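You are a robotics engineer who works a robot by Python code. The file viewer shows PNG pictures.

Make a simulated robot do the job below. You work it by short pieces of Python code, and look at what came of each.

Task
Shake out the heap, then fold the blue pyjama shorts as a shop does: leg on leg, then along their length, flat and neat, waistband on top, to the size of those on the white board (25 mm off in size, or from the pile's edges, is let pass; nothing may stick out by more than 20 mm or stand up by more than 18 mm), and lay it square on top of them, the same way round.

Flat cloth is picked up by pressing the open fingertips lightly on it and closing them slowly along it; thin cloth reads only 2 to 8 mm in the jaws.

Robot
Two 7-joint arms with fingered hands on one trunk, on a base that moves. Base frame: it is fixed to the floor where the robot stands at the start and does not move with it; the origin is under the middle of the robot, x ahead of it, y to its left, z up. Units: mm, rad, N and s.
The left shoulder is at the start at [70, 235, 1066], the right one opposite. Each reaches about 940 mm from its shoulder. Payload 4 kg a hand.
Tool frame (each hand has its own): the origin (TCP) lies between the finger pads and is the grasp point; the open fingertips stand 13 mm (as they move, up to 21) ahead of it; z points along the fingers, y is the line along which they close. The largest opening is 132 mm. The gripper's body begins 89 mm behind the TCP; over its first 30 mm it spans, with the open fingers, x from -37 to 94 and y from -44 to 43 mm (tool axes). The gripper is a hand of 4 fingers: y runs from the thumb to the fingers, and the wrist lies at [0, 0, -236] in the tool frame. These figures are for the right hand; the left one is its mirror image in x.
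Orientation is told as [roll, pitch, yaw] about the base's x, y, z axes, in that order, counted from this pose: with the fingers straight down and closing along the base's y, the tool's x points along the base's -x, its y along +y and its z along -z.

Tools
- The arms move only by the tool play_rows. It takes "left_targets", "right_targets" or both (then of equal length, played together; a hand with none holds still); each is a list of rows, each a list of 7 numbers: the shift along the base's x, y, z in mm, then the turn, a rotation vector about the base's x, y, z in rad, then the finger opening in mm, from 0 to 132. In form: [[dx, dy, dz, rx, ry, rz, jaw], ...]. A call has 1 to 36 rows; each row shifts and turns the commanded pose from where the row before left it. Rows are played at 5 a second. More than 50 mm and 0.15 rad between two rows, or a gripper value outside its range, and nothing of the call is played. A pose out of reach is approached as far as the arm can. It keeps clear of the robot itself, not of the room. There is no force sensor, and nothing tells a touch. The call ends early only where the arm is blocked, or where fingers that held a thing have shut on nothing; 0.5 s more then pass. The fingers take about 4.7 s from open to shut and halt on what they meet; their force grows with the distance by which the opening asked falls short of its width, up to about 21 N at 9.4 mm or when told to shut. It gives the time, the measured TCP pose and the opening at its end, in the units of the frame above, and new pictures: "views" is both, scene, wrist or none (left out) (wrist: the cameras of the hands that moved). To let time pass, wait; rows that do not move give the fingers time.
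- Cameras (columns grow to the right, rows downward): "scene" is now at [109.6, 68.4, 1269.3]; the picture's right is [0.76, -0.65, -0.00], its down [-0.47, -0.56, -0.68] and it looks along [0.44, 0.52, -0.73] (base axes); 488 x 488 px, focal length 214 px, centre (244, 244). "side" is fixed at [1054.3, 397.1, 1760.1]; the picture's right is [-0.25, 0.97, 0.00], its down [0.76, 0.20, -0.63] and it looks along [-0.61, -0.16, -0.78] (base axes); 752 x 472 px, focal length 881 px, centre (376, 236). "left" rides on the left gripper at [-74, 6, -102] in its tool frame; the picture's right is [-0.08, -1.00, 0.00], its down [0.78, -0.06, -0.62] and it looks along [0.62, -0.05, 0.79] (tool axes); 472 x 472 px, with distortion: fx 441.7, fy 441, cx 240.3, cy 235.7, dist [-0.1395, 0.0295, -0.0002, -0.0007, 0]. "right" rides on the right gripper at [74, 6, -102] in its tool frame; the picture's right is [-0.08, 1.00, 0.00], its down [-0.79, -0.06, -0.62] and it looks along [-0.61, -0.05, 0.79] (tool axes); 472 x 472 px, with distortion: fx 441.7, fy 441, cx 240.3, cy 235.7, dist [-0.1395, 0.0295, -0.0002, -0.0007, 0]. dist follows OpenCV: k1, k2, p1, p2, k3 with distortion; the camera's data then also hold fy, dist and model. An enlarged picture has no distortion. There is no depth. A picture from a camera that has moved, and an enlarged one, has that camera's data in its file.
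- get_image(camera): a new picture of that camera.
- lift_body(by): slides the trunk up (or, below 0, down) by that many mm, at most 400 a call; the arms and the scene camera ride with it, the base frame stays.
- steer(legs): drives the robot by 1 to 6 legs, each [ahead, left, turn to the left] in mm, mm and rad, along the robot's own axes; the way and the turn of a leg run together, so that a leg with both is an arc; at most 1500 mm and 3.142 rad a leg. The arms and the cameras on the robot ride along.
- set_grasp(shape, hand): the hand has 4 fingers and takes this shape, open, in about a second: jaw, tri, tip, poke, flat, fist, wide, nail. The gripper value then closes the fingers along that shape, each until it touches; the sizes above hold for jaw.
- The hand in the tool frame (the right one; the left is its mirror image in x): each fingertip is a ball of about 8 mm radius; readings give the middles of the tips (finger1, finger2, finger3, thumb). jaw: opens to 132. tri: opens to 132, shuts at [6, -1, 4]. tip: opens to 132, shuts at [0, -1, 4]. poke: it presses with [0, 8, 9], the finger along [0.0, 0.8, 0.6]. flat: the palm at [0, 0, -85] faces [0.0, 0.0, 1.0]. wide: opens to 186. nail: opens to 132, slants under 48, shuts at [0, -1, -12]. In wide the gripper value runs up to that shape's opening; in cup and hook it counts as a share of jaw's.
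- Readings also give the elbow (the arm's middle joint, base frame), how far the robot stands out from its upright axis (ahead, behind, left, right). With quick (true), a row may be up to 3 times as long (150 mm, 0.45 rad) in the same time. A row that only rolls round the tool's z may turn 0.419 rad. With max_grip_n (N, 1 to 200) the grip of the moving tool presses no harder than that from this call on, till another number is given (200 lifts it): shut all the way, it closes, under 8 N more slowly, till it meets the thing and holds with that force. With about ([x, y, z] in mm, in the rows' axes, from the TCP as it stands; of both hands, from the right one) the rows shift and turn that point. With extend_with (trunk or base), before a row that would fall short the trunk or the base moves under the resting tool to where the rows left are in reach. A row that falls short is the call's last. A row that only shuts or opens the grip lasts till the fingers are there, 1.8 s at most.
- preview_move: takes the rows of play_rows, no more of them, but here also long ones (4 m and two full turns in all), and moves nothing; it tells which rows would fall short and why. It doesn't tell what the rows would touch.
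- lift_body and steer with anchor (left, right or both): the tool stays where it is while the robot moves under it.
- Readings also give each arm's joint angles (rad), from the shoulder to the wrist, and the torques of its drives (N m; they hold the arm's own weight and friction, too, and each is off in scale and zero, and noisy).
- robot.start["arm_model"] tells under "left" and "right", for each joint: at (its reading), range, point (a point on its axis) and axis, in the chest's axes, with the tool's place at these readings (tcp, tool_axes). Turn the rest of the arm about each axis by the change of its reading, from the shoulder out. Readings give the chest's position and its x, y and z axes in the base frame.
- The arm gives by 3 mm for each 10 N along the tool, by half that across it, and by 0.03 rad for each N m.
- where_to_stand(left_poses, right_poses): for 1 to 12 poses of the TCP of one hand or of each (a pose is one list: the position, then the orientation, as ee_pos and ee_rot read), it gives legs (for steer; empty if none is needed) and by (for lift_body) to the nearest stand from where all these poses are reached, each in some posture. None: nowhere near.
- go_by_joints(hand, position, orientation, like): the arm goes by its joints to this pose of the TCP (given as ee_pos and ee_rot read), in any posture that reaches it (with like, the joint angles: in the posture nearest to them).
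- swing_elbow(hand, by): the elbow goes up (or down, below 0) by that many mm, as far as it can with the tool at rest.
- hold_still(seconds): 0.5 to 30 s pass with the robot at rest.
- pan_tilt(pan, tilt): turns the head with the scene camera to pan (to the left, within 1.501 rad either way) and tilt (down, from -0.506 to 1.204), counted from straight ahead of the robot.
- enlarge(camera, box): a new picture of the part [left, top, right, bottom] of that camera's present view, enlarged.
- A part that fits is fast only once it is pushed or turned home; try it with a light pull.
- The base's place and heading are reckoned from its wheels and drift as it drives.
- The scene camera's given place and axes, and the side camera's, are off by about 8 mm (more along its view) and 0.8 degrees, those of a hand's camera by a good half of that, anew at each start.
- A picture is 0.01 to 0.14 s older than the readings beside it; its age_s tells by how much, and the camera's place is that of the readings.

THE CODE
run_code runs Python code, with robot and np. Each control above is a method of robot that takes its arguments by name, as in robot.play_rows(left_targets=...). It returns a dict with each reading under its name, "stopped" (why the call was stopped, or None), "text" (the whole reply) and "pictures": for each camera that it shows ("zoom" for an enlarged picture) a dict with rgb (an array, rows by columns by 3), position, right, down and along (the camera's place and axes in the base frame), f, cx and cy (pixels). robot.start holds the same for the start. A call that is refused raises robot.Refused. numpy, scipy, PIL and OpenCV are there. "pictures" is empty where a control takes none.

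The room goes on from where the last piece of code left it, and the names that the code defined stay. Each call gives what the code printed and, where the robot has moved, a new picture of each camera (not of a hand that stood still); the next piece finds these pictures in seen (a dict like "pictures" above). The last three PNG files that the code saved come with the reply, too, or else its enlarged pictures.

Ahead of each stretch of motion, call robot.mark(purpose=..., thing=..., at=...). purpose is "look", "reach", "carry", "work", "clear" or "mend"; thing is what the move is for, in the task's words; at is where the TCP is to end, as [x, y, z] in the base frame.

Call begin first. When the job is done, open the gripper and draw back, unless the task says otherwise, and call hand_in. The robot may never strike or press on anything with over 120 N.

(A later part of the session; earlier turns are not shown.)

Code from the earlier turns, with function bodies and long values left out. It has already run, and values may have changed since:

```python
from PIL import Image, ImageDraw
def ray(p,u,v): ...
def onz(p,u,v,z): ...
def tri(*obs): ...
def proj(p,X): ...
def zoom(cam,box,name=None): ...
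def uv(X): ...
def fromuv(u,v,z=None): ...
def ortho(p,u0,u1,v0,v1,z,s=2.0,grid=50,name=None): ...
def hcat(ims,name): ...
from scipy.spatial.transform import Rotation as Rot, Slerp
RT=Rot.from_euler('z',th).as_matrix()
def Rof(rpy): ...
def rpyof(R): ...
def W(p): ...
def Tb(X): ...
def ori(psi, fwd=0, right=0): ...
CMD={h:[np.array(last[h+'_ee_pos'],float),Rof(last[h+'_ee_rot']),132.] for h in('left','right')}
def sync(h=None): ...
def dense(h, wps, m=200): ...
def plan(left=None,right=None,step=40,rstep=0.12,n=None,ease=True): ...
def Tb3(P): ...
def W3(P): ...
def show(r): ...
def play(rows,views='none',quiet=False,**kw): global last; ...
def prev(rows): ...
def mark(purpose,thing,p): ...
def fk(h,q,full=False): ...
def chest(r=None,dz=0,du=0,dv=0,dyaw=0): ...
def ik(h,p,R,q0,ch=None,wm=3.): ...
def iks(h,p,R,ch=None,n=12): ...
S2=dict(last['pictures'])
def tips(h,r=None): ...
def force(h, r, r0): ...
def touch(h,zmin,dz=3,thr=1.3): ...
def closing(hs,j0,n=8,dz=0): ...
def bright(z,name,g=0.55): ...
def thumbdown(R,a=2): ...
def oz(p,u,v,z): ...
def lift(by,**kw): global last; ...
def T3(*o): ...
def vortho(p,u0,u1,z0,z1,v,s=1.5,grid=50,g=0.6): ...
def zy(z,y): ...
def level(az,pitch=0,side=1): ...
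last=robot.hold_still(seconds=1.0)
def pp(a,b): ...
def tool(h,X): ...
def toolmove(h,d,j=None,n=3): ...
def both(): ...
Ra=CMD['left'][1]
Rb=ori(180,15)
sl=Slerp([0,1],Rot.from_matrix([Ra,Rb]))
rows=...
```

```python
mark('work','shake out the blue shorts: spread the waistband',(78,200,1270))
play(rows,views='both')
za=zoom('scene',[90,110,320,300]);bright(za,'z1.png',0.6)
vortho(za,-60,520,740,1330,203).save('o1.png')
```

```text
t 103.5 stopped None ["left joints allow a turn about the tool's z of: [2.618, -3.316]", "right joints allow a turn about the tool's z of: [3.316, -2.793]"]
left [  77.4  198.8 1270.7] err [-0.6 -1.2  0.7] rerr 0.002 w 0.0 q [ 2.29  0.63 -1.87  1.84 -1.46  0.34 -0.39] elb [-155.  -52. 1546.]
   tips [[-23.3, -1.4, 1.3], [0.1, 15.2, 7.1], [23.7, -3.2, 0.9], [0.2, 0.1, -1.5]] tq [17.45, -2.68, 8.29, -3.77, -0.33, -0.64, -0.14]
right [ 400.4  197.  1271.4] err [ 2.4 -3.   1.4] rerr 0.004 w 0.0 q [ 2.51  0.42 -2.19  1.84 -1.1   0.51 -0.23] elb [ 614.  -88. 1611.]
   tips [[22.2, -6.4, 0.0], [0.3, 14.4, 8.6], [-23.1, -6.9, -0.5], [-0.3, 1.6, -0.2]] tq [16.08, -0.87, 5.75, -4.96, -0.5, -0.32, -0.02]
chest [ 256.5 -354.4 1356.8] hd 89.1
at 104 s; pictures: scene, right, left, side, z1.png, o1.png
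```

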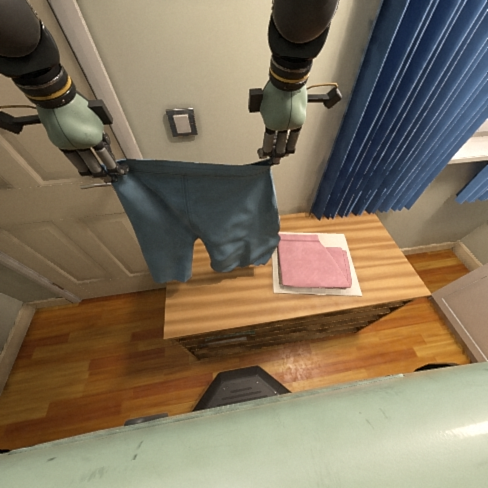

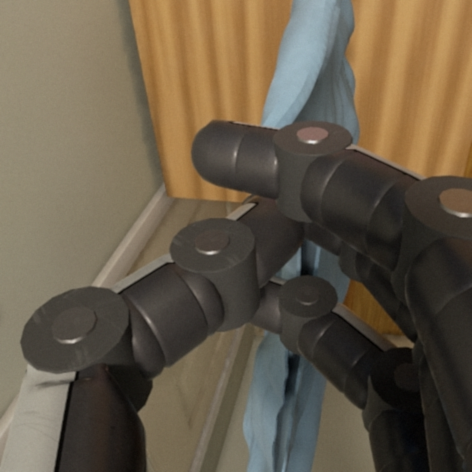

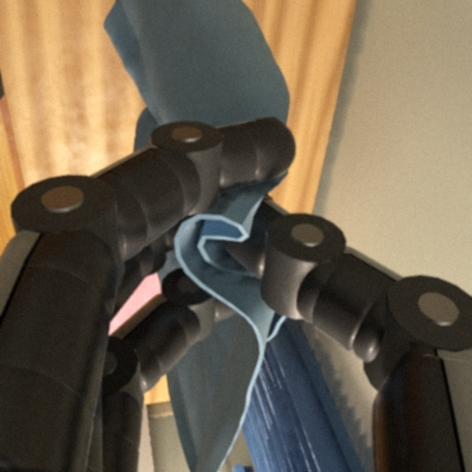

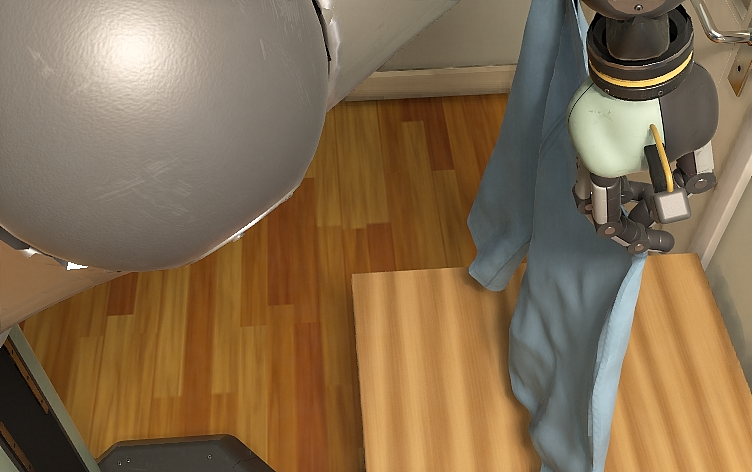

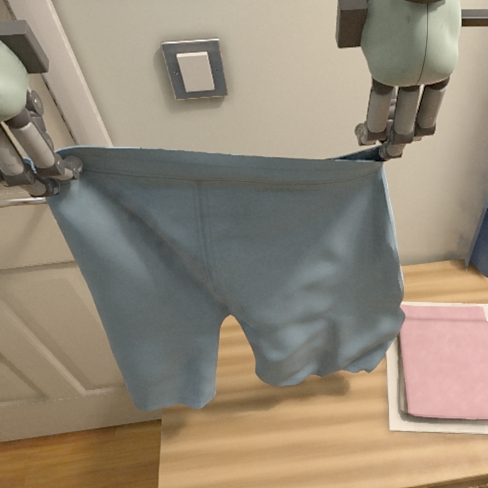

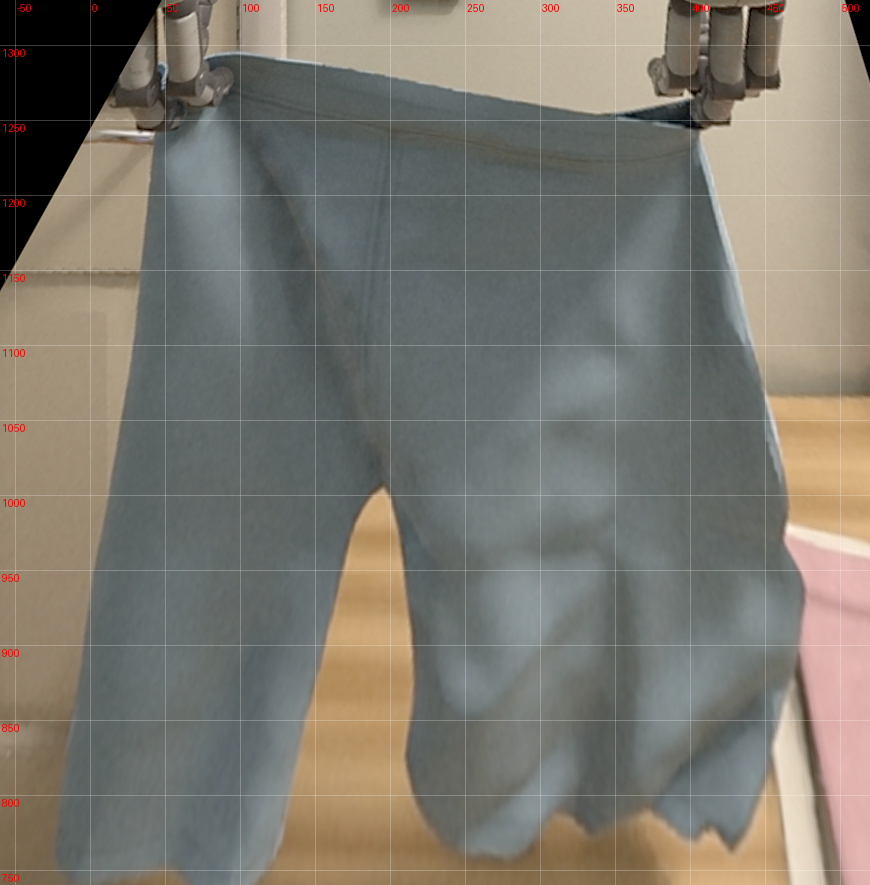

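```python
def uvrows(d,n,j=0): return np.array([[*(RT@np.array(d,float)/n),0,0,0,j]]*n)
for k in range(6):
    r=play({'left':uvrows((-5,0,0),1),'right':uvrows((4,0,0),1)},quiet=True)
    d=np.linalg.norm(np.array(r['left_ee_pos'])-r['right_ee_pos']);print(round(d),r['left_joint torques'][4],r['right_joint torques'][4],r['time'])
    if r['left_joint torques'][4]+r['right_joint torques'][4]<-2.0: break
show(last)
za=zoom('scene',[70,110,320,300]);bright(za,'z1.png',0.6)
vortho(za,-100,540,740,1330,203).save('o1.png')
```

```text
330 -0.57 -0.8 106.4
339 -0.63 -0.81 107.0
347 -0.8 -1.11 107.6
354 -1.84 -2.11 108.3
t 108.3 stopped None ["left joints allow a turn about the tool's z of: [2.618, -3.316]", "right joints allow a turn about the tool's z of: [3.316, -2.793]"]
left [  60.4  199.2 1270.2] err [ 2.4 -0.8  0.2] rerr 0.006 w 0.0 q [ 2.39  0.65 -2.01  1.86 -1.36  0.39 -0.4 ] elb [-162.  -71. 1562.]
   tips [[-23.3, -1.4, 1.3], [0.1, 15.2, 7.1], [23.2, 0.4, 3.1], [0.2, 0.1, -1.5]] tq [17.45, -1.32, 5.47, -4.92, -1.84, -1.21, -0.08]
right [ 414.   197.4 1272.1] err [ 0.  -2.6  2.1] rerr 0.007 w 0.0 q [ 2.52  0.45 -2.21  1.85 -1.11  0.51 -0.26] elb [ 625.  -91. 1609.]
   tips [[22.2, -6.4, 0.0], [0.3, 14.4, 8.6], [-23.1, -6.9, -0.5], [-0.3, 1.6, -0.2]] tq [16.17, -0.13, 3.03, -5.42, -2.11, -0.74, -0.1]
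chest [ 256.3 -354.3 1355.9] hd 89.1
at 108 s; pictures: scene, right, left, side, z1.png, o1.png
```

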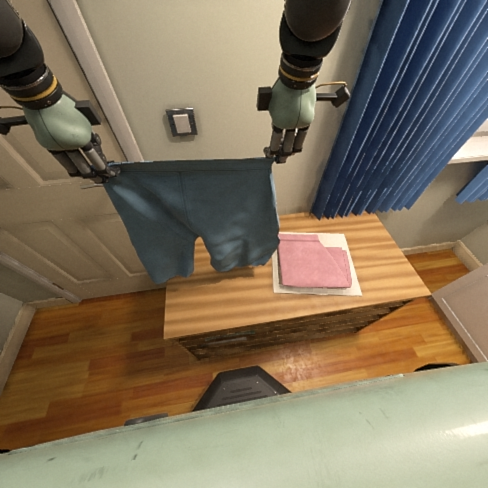

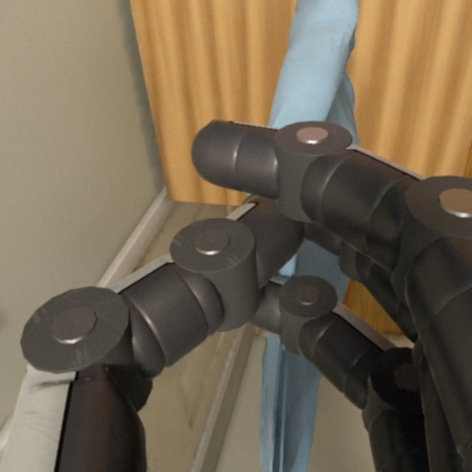

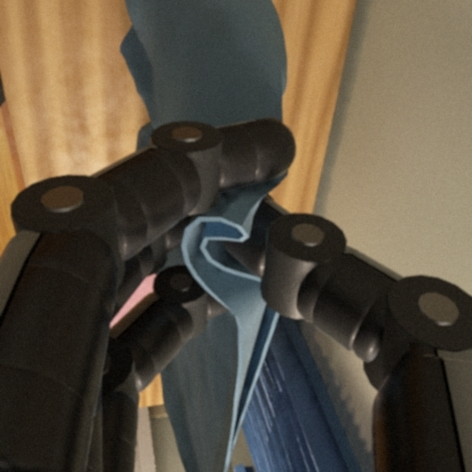

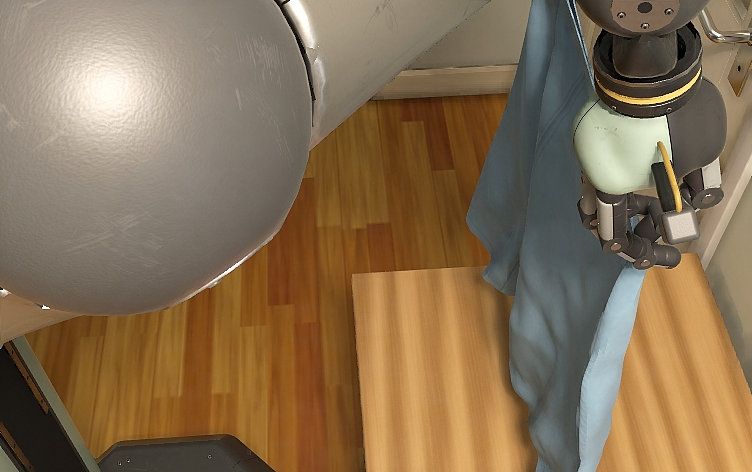

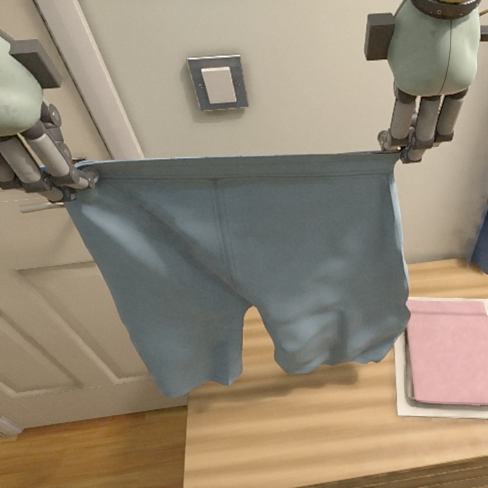

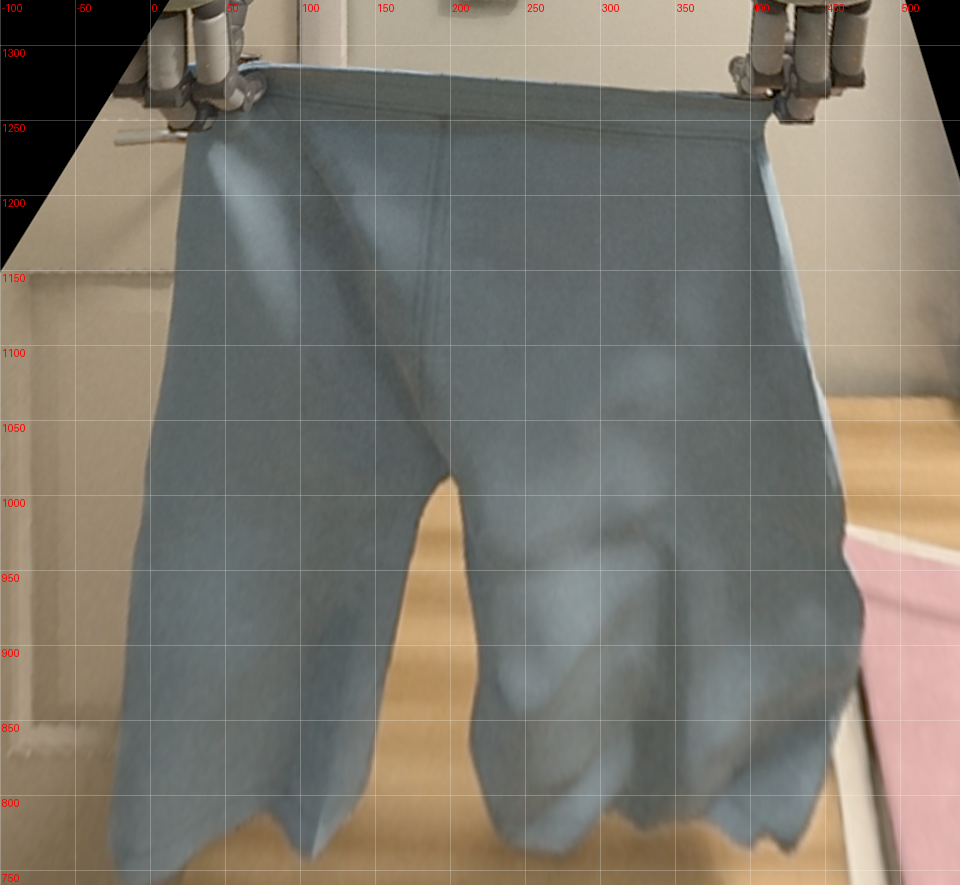

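```python
def row(d,rot=(0,0,0),j=0): return [*(RT@np.array(d,float)),*(RT@np.array(rot,float)),j]
def shake(s,n=3):
    R=[row((8*s,-35,0)),row((1*s,-35,0))]
    for k in range(n): R+=[row((0,70,115),(0.25,0,0)),row((0,-70,-115),(-0.25,0,0))]
    return np.array(R+[row((0,0,0))])
rows={'left':shake(1),'right':shake(-1)}
mark('work','shake out the blue shorts',(67,130,1270))
prev(rows)
play(rows,quick=True)
last=robot.hold_still(seconds=1.5)
za=zoom('scene',[60,120,330,340]);bright(za,'z1.png',0.6)
vortho(za,-100,540,740,1330,133).save('o1.png')
```

```text
9 rows: every row is in reach
left fingertips at the last pose, as now bent (base frame): [[304.0, 305.0, 1270.0], [331.0, 298.0, 1260.0], [348.0, 319.0, 1267.0], [327.0, 310.0, 1271.0]]
right fingertips at the last pose, as now bent (base frame): [[668.0, 433.0, 1273.0], [652.0, 409.0, 1259.0], [624.0, 418.0, 1273.0], [649.0, 417.0, 1271.0]]
t 110.7 stopped None ["left joints allow a turn about the tool's z of: [2.793, -3.142]", "right joints allow a turn about the tool's z of: [3.142, -2.967]"]
left [  66.3  129.7 1270.5] err [-0.7 -0.3  0.5] rerr 0.004 w 0.0 q [ 2.56  0.7  -2.07  2.13 -1.29  0.45 -0.2 ] elb [-178. -113. 1584.]
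   tips [[-23.4, -3.4, 0.8], [0.1, 15.2, 7.1], [23.3, -1.1, 1.5], [0.2, 0.1, -1.5]] tq [14.51, -4.03, 7.48, -4.37, -0.23, -0.36, -0.11]
right [ 406.9  127.  1272. ] err [ 1.9 -3.   2. ] rerr 0.005 w 0.0 q [ 2.56  0.55 -2.06  2.09 -1.19  0.48 -0.1 ] elb [ 655. -111. 1607.]
   tips [[22.2, -6.4, 0.0], [0.3, 14.4, 8.6], [-23.1, -6.9, -0.5], [0.8, 2.7, -2.2]] tq [14.48, -2.1, 6.03, -5.14, -0.34, -0.14, -0.01]
chest [ 256.2 -354.5 1356.6] hd 89.1
at 112 s; pictures: scene, right, left, side, z1.png, o1.png
```

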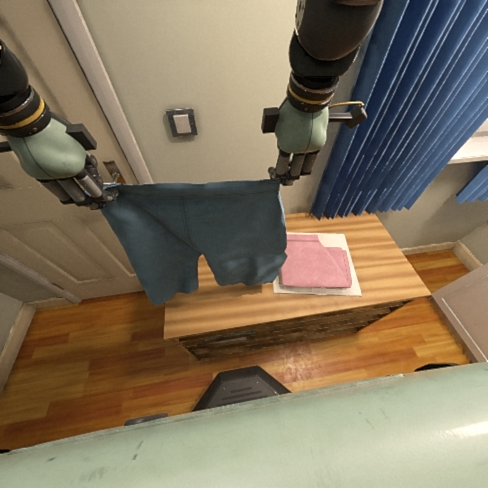

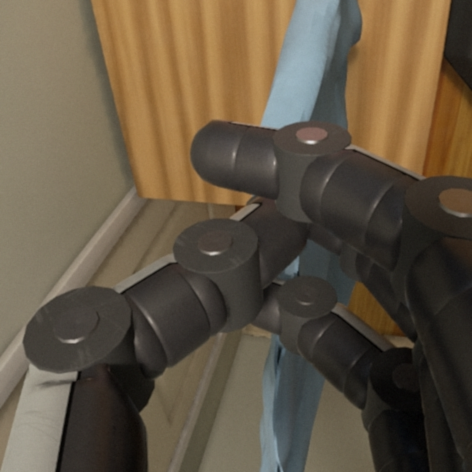

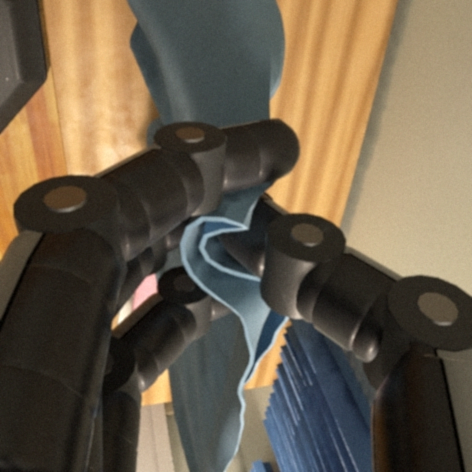

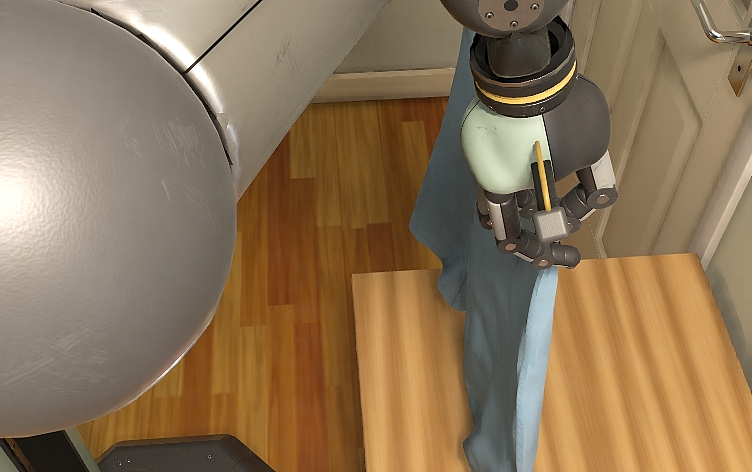

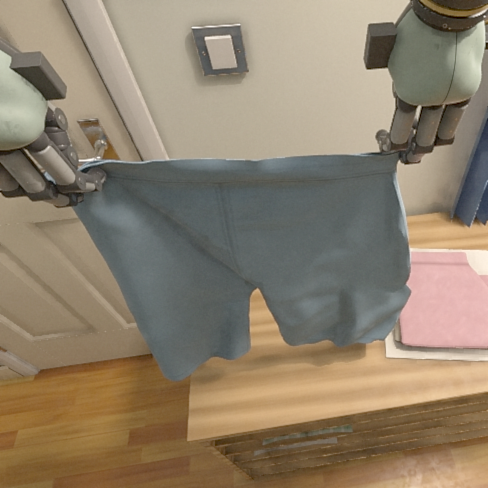

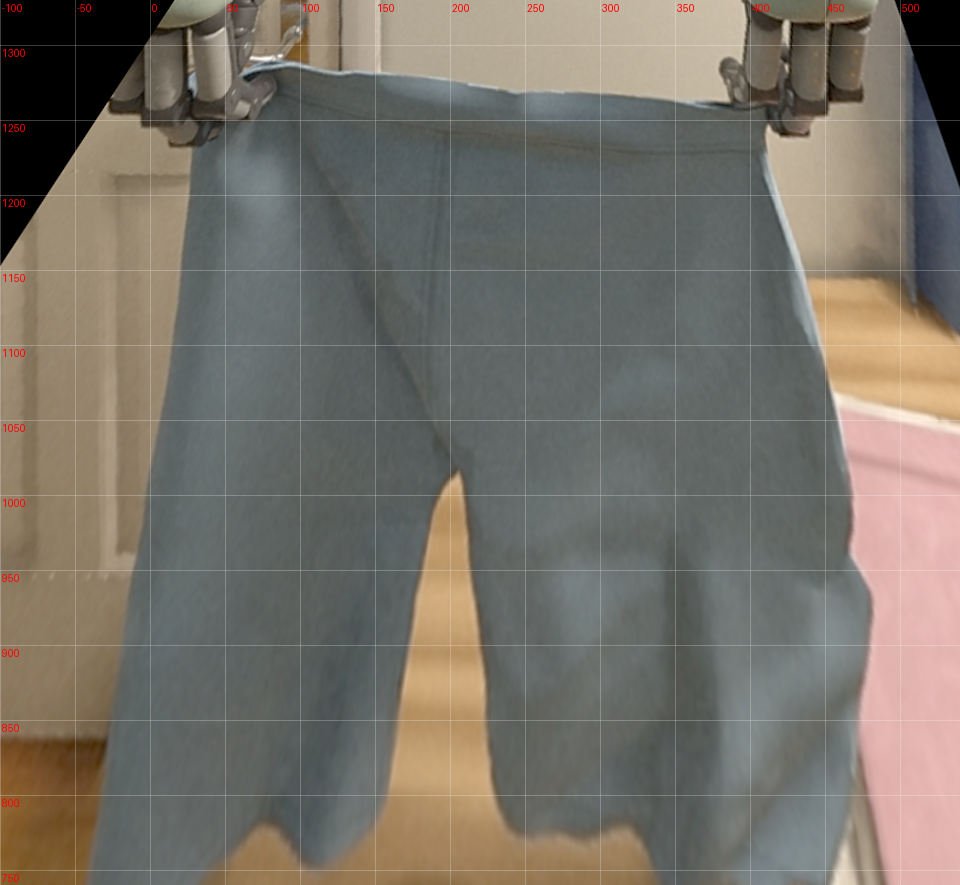

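```python
R=[]
for k in range(3): R+=[row((0,140,35),(0.3,0,0)),row((0,-140,-35),(-0.3,0,0))]
R+=[row((0,110,20),(0.1,0,0)),row((0,0,0))]
rows={'left':np.array(R),'right':np.array(R)}
mark('work','shake out the blue shorts',(67,240,1290))
play(rows,quick=True)
last=robot.hold_still(seconds=1.5)
za=zoom('scene',[80,100,320,310]);bright(za,'z1.png',0.6)
vortho(za,-100,540,740,1330,243).save('o1.png')
```

```text
t 114.3 stopped None ["left joints allow a turn about the tool's z of: [2.618, -3.491]", "right joints allow a turn about the tool's z of: [3.316, -2.793]"]
left [  67.2  240.9 1290. ] err [0.2 0.9 0. ] rerr 0.007 w 0.0 q [ 2.47  0.57 -2.13  1.79 -1.24  0.38 -0.4 ] elb [-140.  -78. 1586.]
   tips [[-23.4, -3.4, 0.8], [0.1, 15.2, 7.1], [23.3, -1.1, 1.5], [0.2, 0.1, -1.5]] tq [18.21, -2.76, 7.88, -4.75, -0.09, -0.69, -0.08]
right [ 407.4  238.9 1291.2] err [ 2.4 -1.1  1.2] rerr 0.006 w 0.0 q [ 2.48  0.43 -2.15  1.76 -1.15  0.43 -0.31] elb [ 618.  -81. 1603.]
   tips [[22.6, -8.1, -0.4], [0.3, 14.4, 8.6], [-23.1, -6.9, -0.5], [0.0, 3.6, -2.3]] tq [17.7, -0.87, 5.95, -4.62, -0.34, -0.44, 0.04]
chest [ 256.5 -350.8 1355.6] hd 88.7
at 116 s; pictures: scene, right, left, side, z1.png, o1.png
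```

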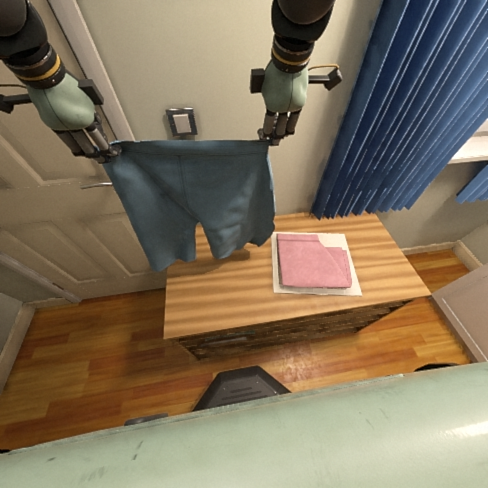

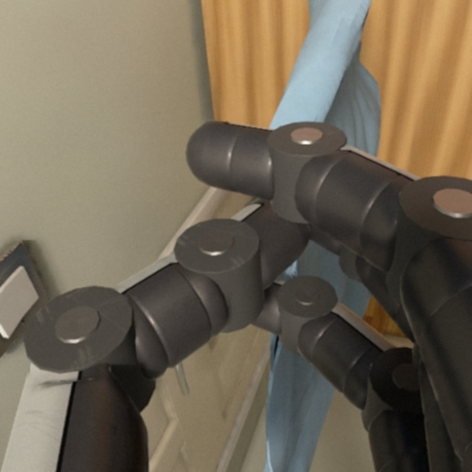

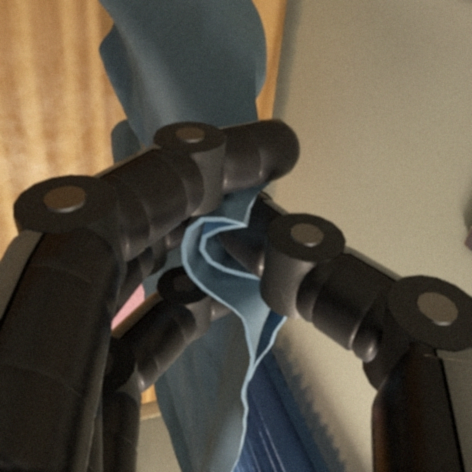

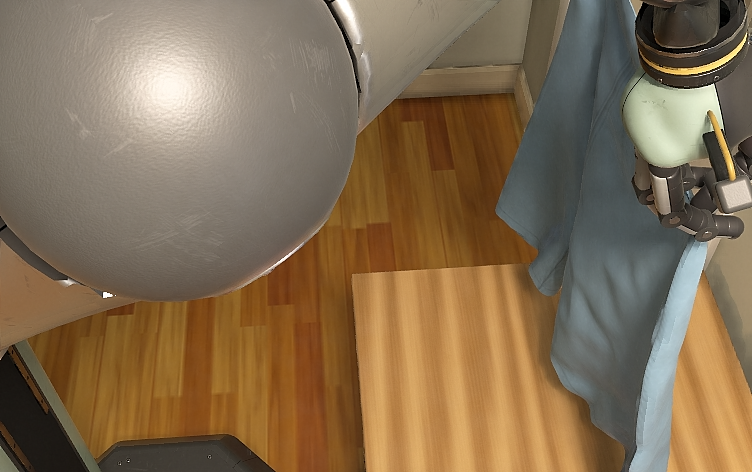

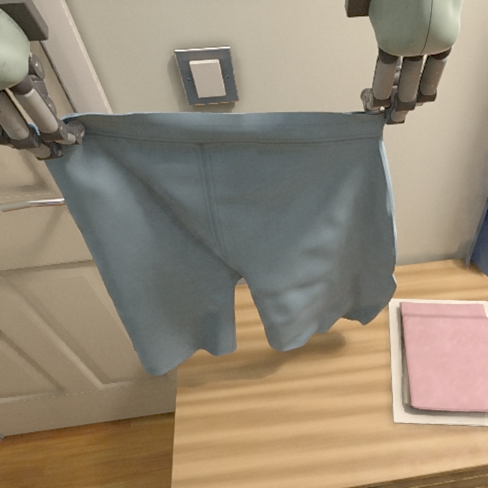

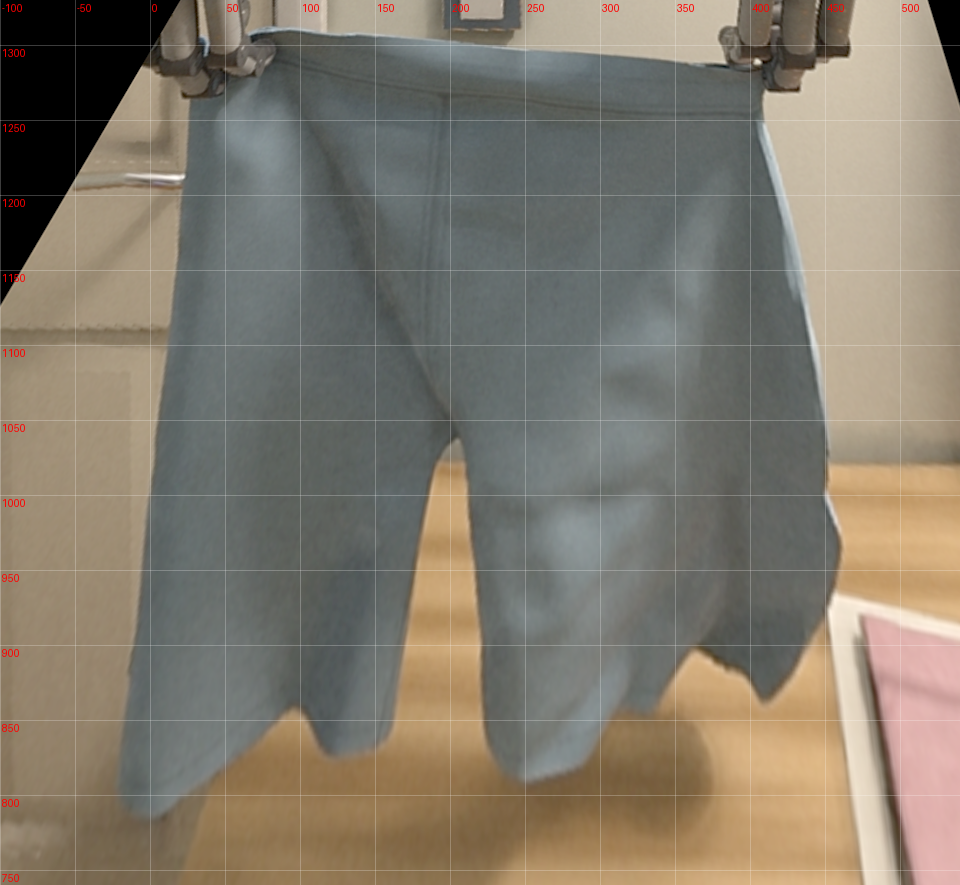

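```python
za=zoom('scene',[135,195,290,290]);bright(za,'z1.png',0.6)
zb=zoom('side',[470,150,720,472]);bright(zb,'z2.png',0.8)
bright(zoom('right',[200,0,420,220]),'z3.png',0.8)
sd=seen['side'];sc=seen['scene']
for n,a,b in [('L out',(151,269),(497,210)),('L in',(192,260),(550,293)),('R in',(212,259),(552,360)),('R out',(251,247),(625,445))]:
    print(n,T3((sc,*a),(sd,*b)))
```

```text
L out (array([ -6., 213., 829.]), [10.6, 10.6])
L in (array([136., 255., 807.]), [2.2, 2.2])
R in (array([219., 249., 789.]), [6.3, 6.3])
R out (array([375., 277., 831.]), [15.8, 15.8])
at 118 s; pictures: z1.png, z2.png, z3.png
```

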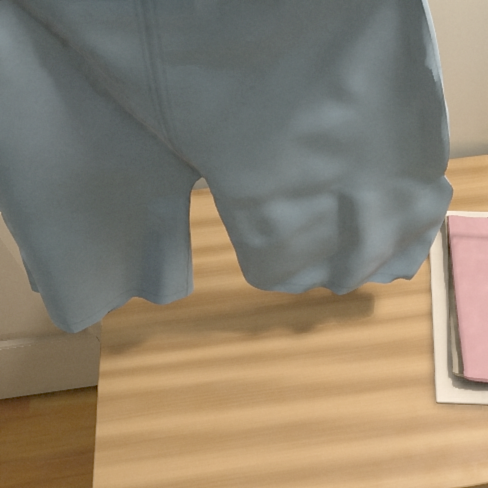

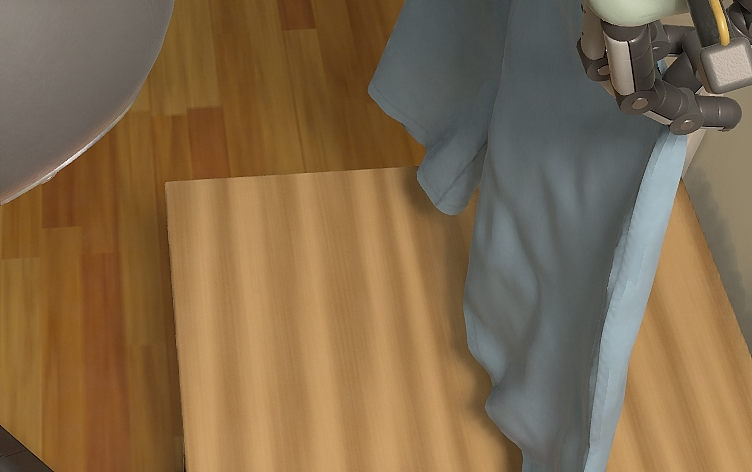

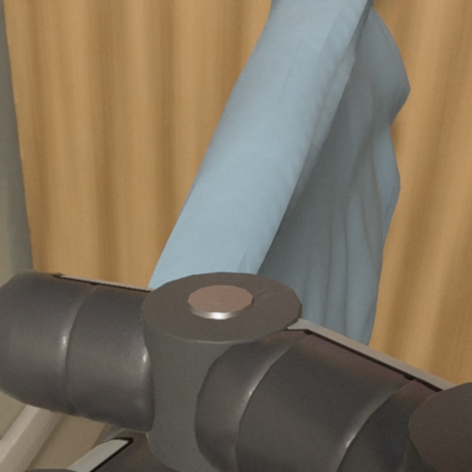

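```python
path=[(400,1280,28),(468,1245,35)]
rowsA=plan(left=[((u,v,z),ori(180,f),0) for u,(v,z,f) in zip((110,130),path)],right=[((u,v,z),ori(180,f),0) for u,(v,z,f) in zip((452,474),path)],step=28)
import copy
C0=copy.deepcopy(CMD)
def virt(rows):
    for h,v in rows.items():
        for r_ in v: CMD[h][0]=CMD[h][0]+r_[:3];CMD[h][1]=Rot.from_rotvec(r_[3:6]).as_matrix()@CMD[h][1];CMD[h][2]=r_[6]
virt(rowsA)
path=[(410,1182,35),(305,1110,35),(200,1035,35),(60,895,35),(-12,788,35),(-32,730,35)]
rowsB=plan(left=[((129,v,z),ori(180,f),0) for v,z,f in path],right=[((475,v,z),ori(180,f),0) for v,z,f in path],step=36)
CMD=copy.deepcopy(C0)
allr={h:np.r_[rowsA[h],rowsB[h]] for h in rowsA}
print(len(rowsA['left']),len(rowsB['left']));prev(allr)
# the wall
print('switch',T3((sc,182,122),(S2['scene'],155,3)), 'table back',[Tb(onz(sc,a,b,703)).round() for a,b in[(168,230),(310,213)]])
```

```text
11 22
33 rows: left hand would fall short: row 33 (row 33: joint 3 at its end (1 is at the shoulder); short by 4.0 mm and 0.0 rad; another posture of the arm reaches the last pose; with extend_with the robot looks for a place from which the rows are in reach)
left fingertips at the last pose, as now bent (base frame): [[415.0, 173.0, 731.0], [441.0, 169.0, 716.0], [459.0, 187.0, 729.0], [438.0, 177.0, 731.0]]
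right fingertips at the last pose, as now bent (base frame): [[787.0, 303.0, 735.0], [769.0, 283.0, 715.0], [743.0, 287.0, 735.0], [769.0, 285.0, 730.0]]
switch (array([ 180.,  617., 1172.]), [0.9, 0.9]) table back [array([  2., 520., 703.]), array([758., 514., 703.])]
at 121 s; pictures: scene, side
```

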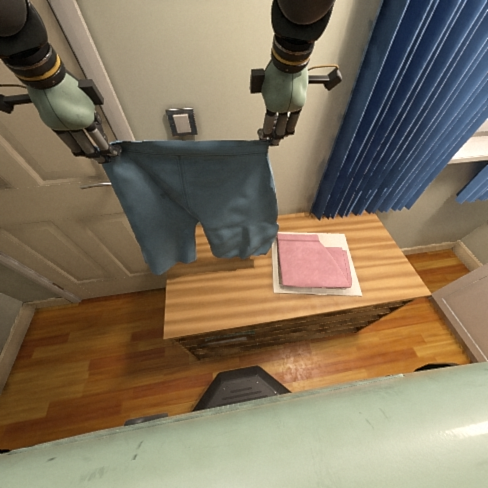

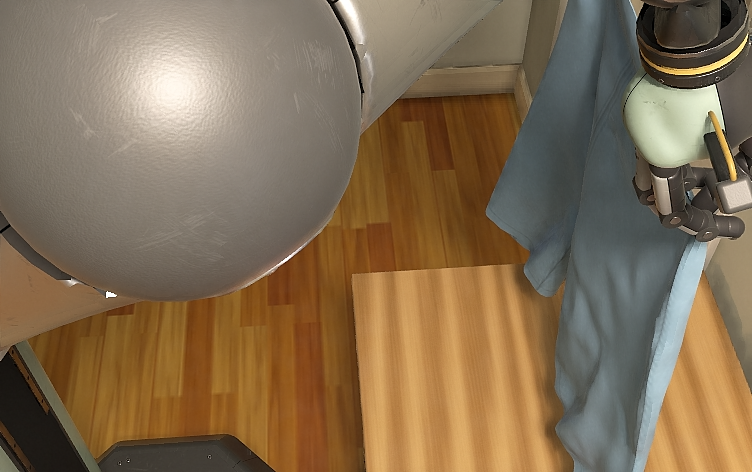

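```python
path=[(400,1283,28),(480,1248,37)]
rowsA=plan(left=[((u,v,z),ori(180,f),0) for u,(v,z,f) in zip((110,130),path)],right=[((u,v,z),ori(180,f),0) for u,(v,z,f) in zip((452,474),path)],step=26)
C0=copy.deepcopy(CMD);virt(rowsA)
path=[(422,1182,36),(315,1110,35),(208,1035,33),(65,895,30),(-10,785,28)]
rowsB=plan(left=[((129,v,z),ori(180,f),0) for v,z,f in path],right=[((475,v,z),ori(180,f),0) for v,z,f in path],step=36)
CMD=copy.deepcopy(C0)
allr={h:np.r_[rowsA[h],rowsB[h]] for h in rowsA}
prev(allr)
mark('carry','lay the blue shorts flat on the table',(129,-10,785))
play(allr,views='both')
za=zoom('scene',[130,190,330,350]);bright(za,'z1.png',0.7)
ortho(za,-100,700,-80,560,706,s=1.4).save('o1.png')
```

```text
33 rows: every row is in reach
left fingertips at the last pose, as now bent (base frame): [[408.0, 194.0, 786.0], [434.0, 189.0, 772.0], [452.0, 208.0, 784.0], [431.0, 198.0, 786.0]]
right fingertips at the last pose, as now bent (base frame): [[780.0, 324.0, 790.0], [763.0, 302.0, 771.0], [736.0, 308.0, 789.0], [762.0, 306.0, 786.0]]
t 129.9 stopped None ["left joints allow a turn about the tool's z of: [3.316, -6.283]", "right joints allow a turn about the tool's z of: [6.283, -1.92]"]
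left [129.8  -9.7 784.7] err [ 0.8  0.3 -0.3] rerr 0.005 w 0.0 q [ 1.18  0.42 -2.32  2.05 -0.81 -1.2  -0.09] elb [ -93.   12. 1213.]
   tips [[-23.4, -3.4, 0.8], [0.1, 15.2, 7.1], [23.3, -1.1, 1.5], [0.2, 0.1, -1.5]] tq [14.68, 1.49, 4.11, 4.69, -0.29, -0.55, -0.13]
right [477.7 -13.2 786. ] err [ 2.7 -3.2  1. ] rerr 0.006 w 0.0 q [ 0.95  0.96 -2.19  2.13  0.15 -1.09 -1.38] elb [ 765. -128. 1212.]
   tips [[22.6, -8.1, -0.4], [0.3, 14.4, 8.6], [-23.1, -6.9, -0.5], [0.0, 3.6, -2.3]] tq [10.0, 6.39, 2.99, 5.15, 0.56, -0.58, -0.08]
chest [ 257.5 -355.6 1356. ] hd 89.3
at 130 s; pictures: scene, right, left, side, z1.png, o1.png
```

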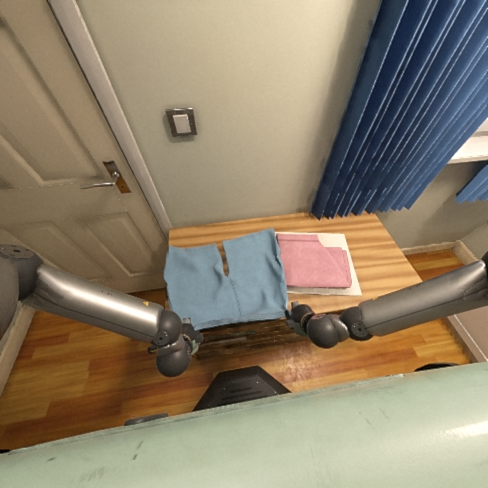

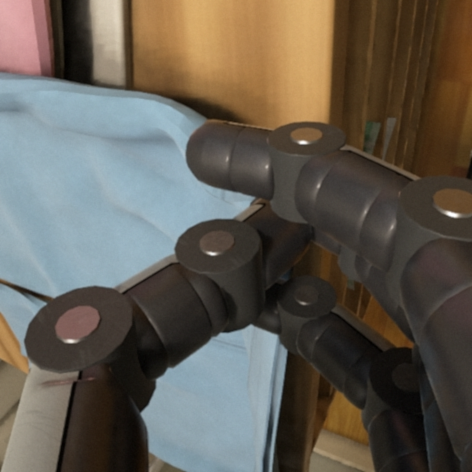

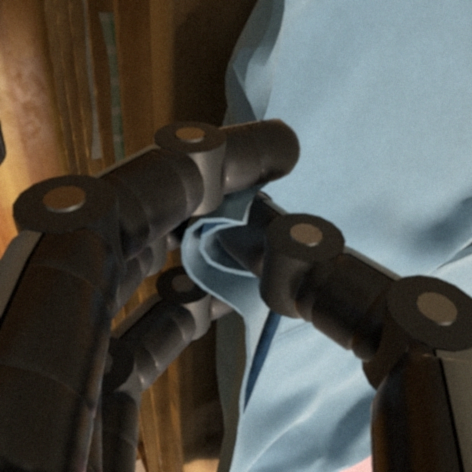

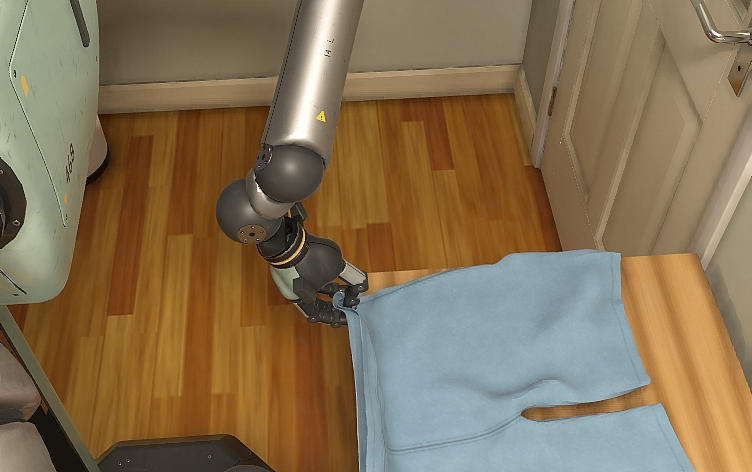

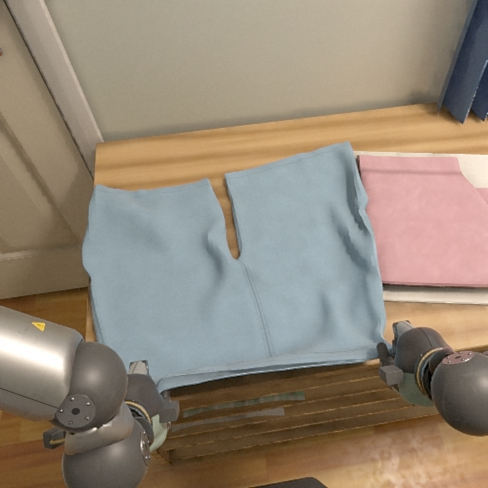

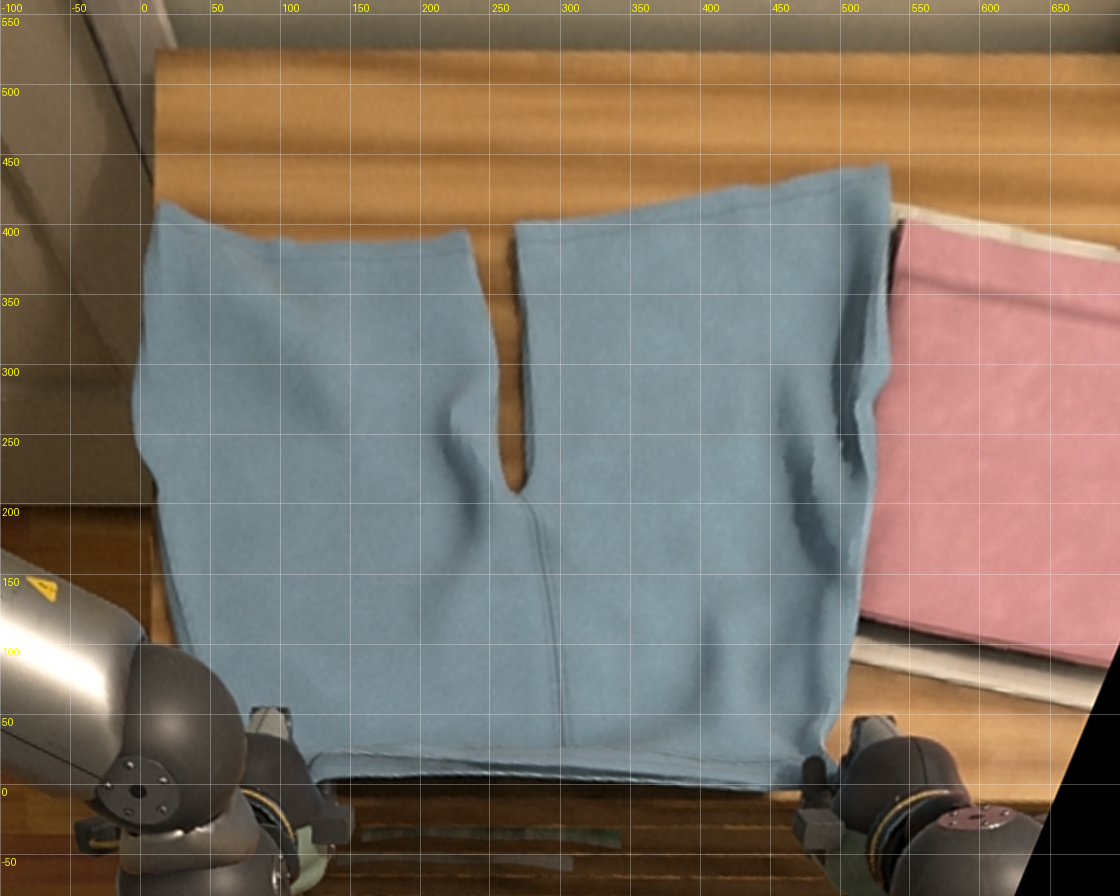

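```python
rows=plan(left=[((127,-35,745),ori(180,25),0),((126,-48,716),ori(180,22),0)],right=[((473,-38,745),ori(180,25),0),((472,-55,716),ori(180,22),0)],step=22)
prev(rows)
```

```text
6 rows: every row is in reach
left fingertips at the last pose, as now bent (base frame): [[418.0, 157.0, 716.0], [444.0, 151.0, 704.0], [462.0, 170.0, 715.0], [441.0, 161.0, 717.0]]
right fingertips at the last pose, as now bent (base frame): [[791.0, 281.0, 720.0], [775.0, 257.0, 703.0], [748.0, 265.0, 720.0], [773.0, 262.0, 717.0]]
at 130 s; pictures: scene, side
```

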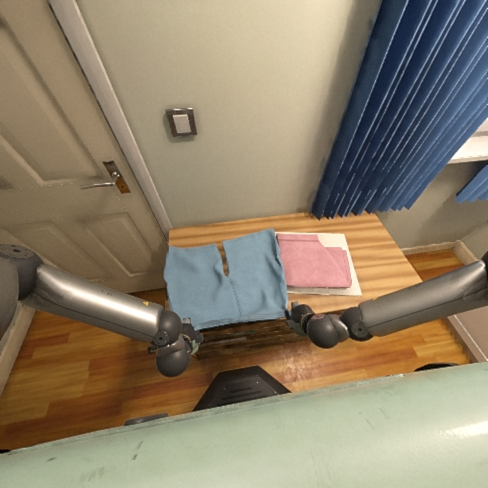

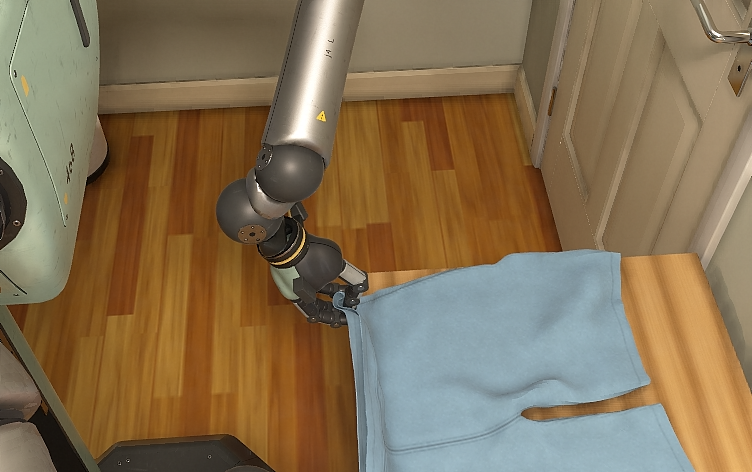

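```python
mark('carry','lay the blue shorts flat on the table',(126,-48,716))
play(rows,views='both')
za=zoom('scene',[130,190,330,350]);bright(za,'z1.png',0.7)
ortho(za,-100,700,-120,560,706,s=1.4).save('o1.png')
```

```text
t 131.7 stopped None ["left joints allow a turn about the tool's z of: [2.967, -6.283]", "right joints allow a turn about the tool's z of: [6.283, -2.094]"]
left [126.2 -48.7 716.6] err [ 0.2 -0.7  0.6] rerr 0.004 w 0.0 q [ 1.03  0.47 -2.34  1.91 -0.44 -1.12 -0.48] elb [-111.  -20. 1172.]
   tips [[-23.4, -3.6, 0.3], [0.1, 15.2, 7.1], [23.3, -1.1, 1.5], [0.2, 0.1, -1.5]] tq [13.01, 2.38, 4.04, 5.42, -0.01, -0.53, -0.11]
right [474.3 -57.3 717.4] err [ 2.3 -2.3  1.4] rerr 0.004 w 0.0 q [ 0.82  0.86 -2.19  1.97  0.11 -1.02 -1.29] elb [ 742. -129. 1176.]
   tips [[22.6, -8.1, -0.4], [0.3, 14.4, 8.6], [-23.1, -6.9, -0.5], [0.0, 3.6, -2.3]] tq [7.65, 5.67, 2.5, 5.76, 0.15, -0.63, -0.01]
chest [ 257.3 -355.5 1355.8] hd 89.3
at 132 s; pictures: scene, right, left, side, z1.png, o1.png
```

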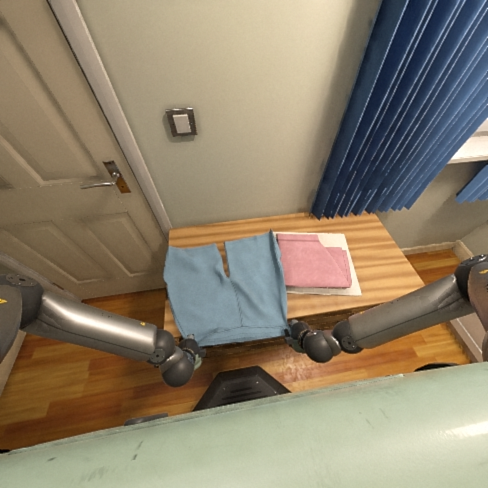

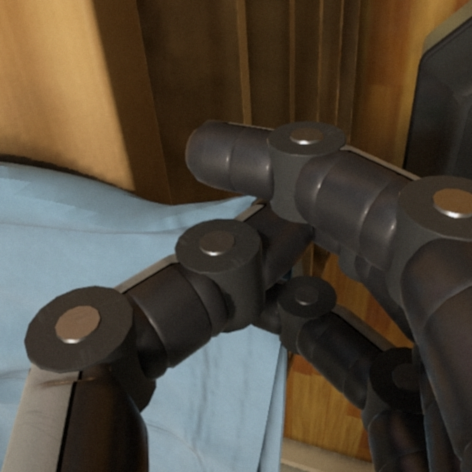

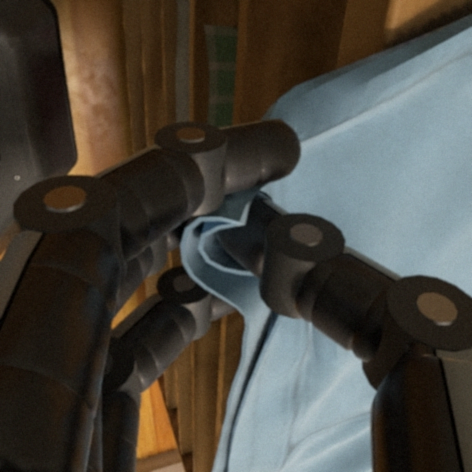

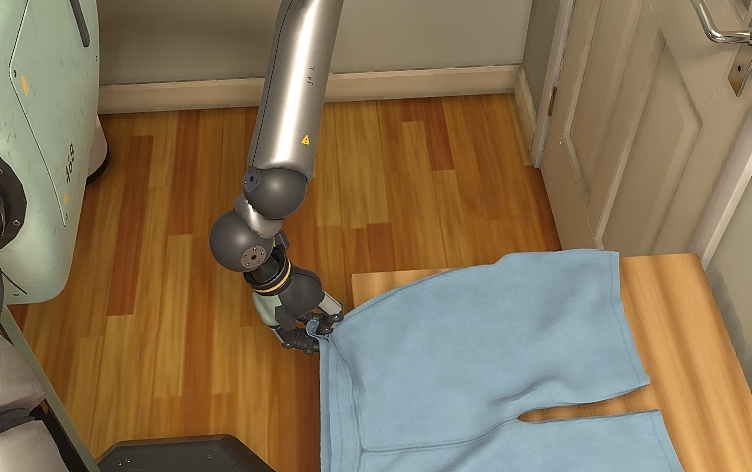

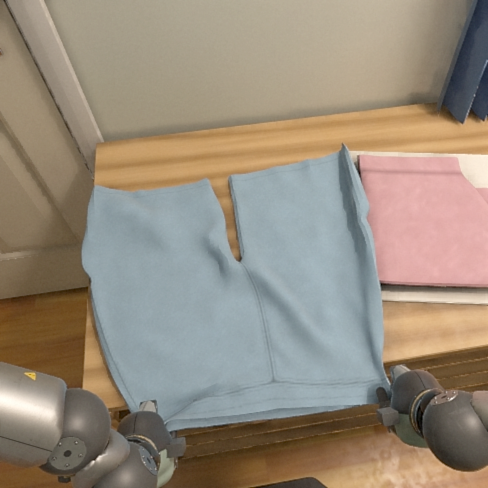

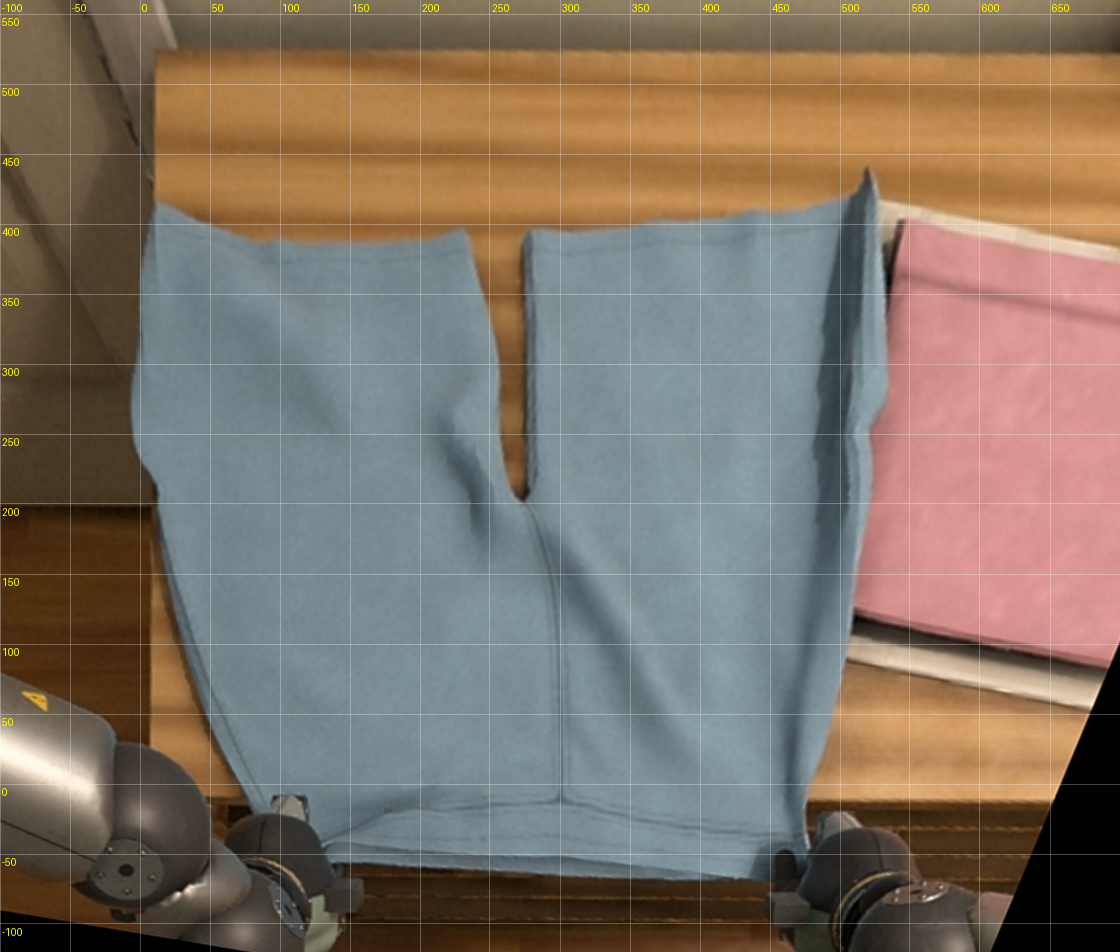

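```python
za=zoom('scene',[150,230,215,295]);zb=zoom('side',[480,220,660,340]);zd=zoom('scene',[240,215,310,300])
hcat([Image.fromarray(z['rgb']) for z in (za,zb,zd)],'o2.png')
hcat([ortho(z,-60,160,180,460,706,s=2.5,grid=20) for z in (za,zb)],'o1.png')
```

```text
at 132 s; pictures: o2.png, o1.png
```

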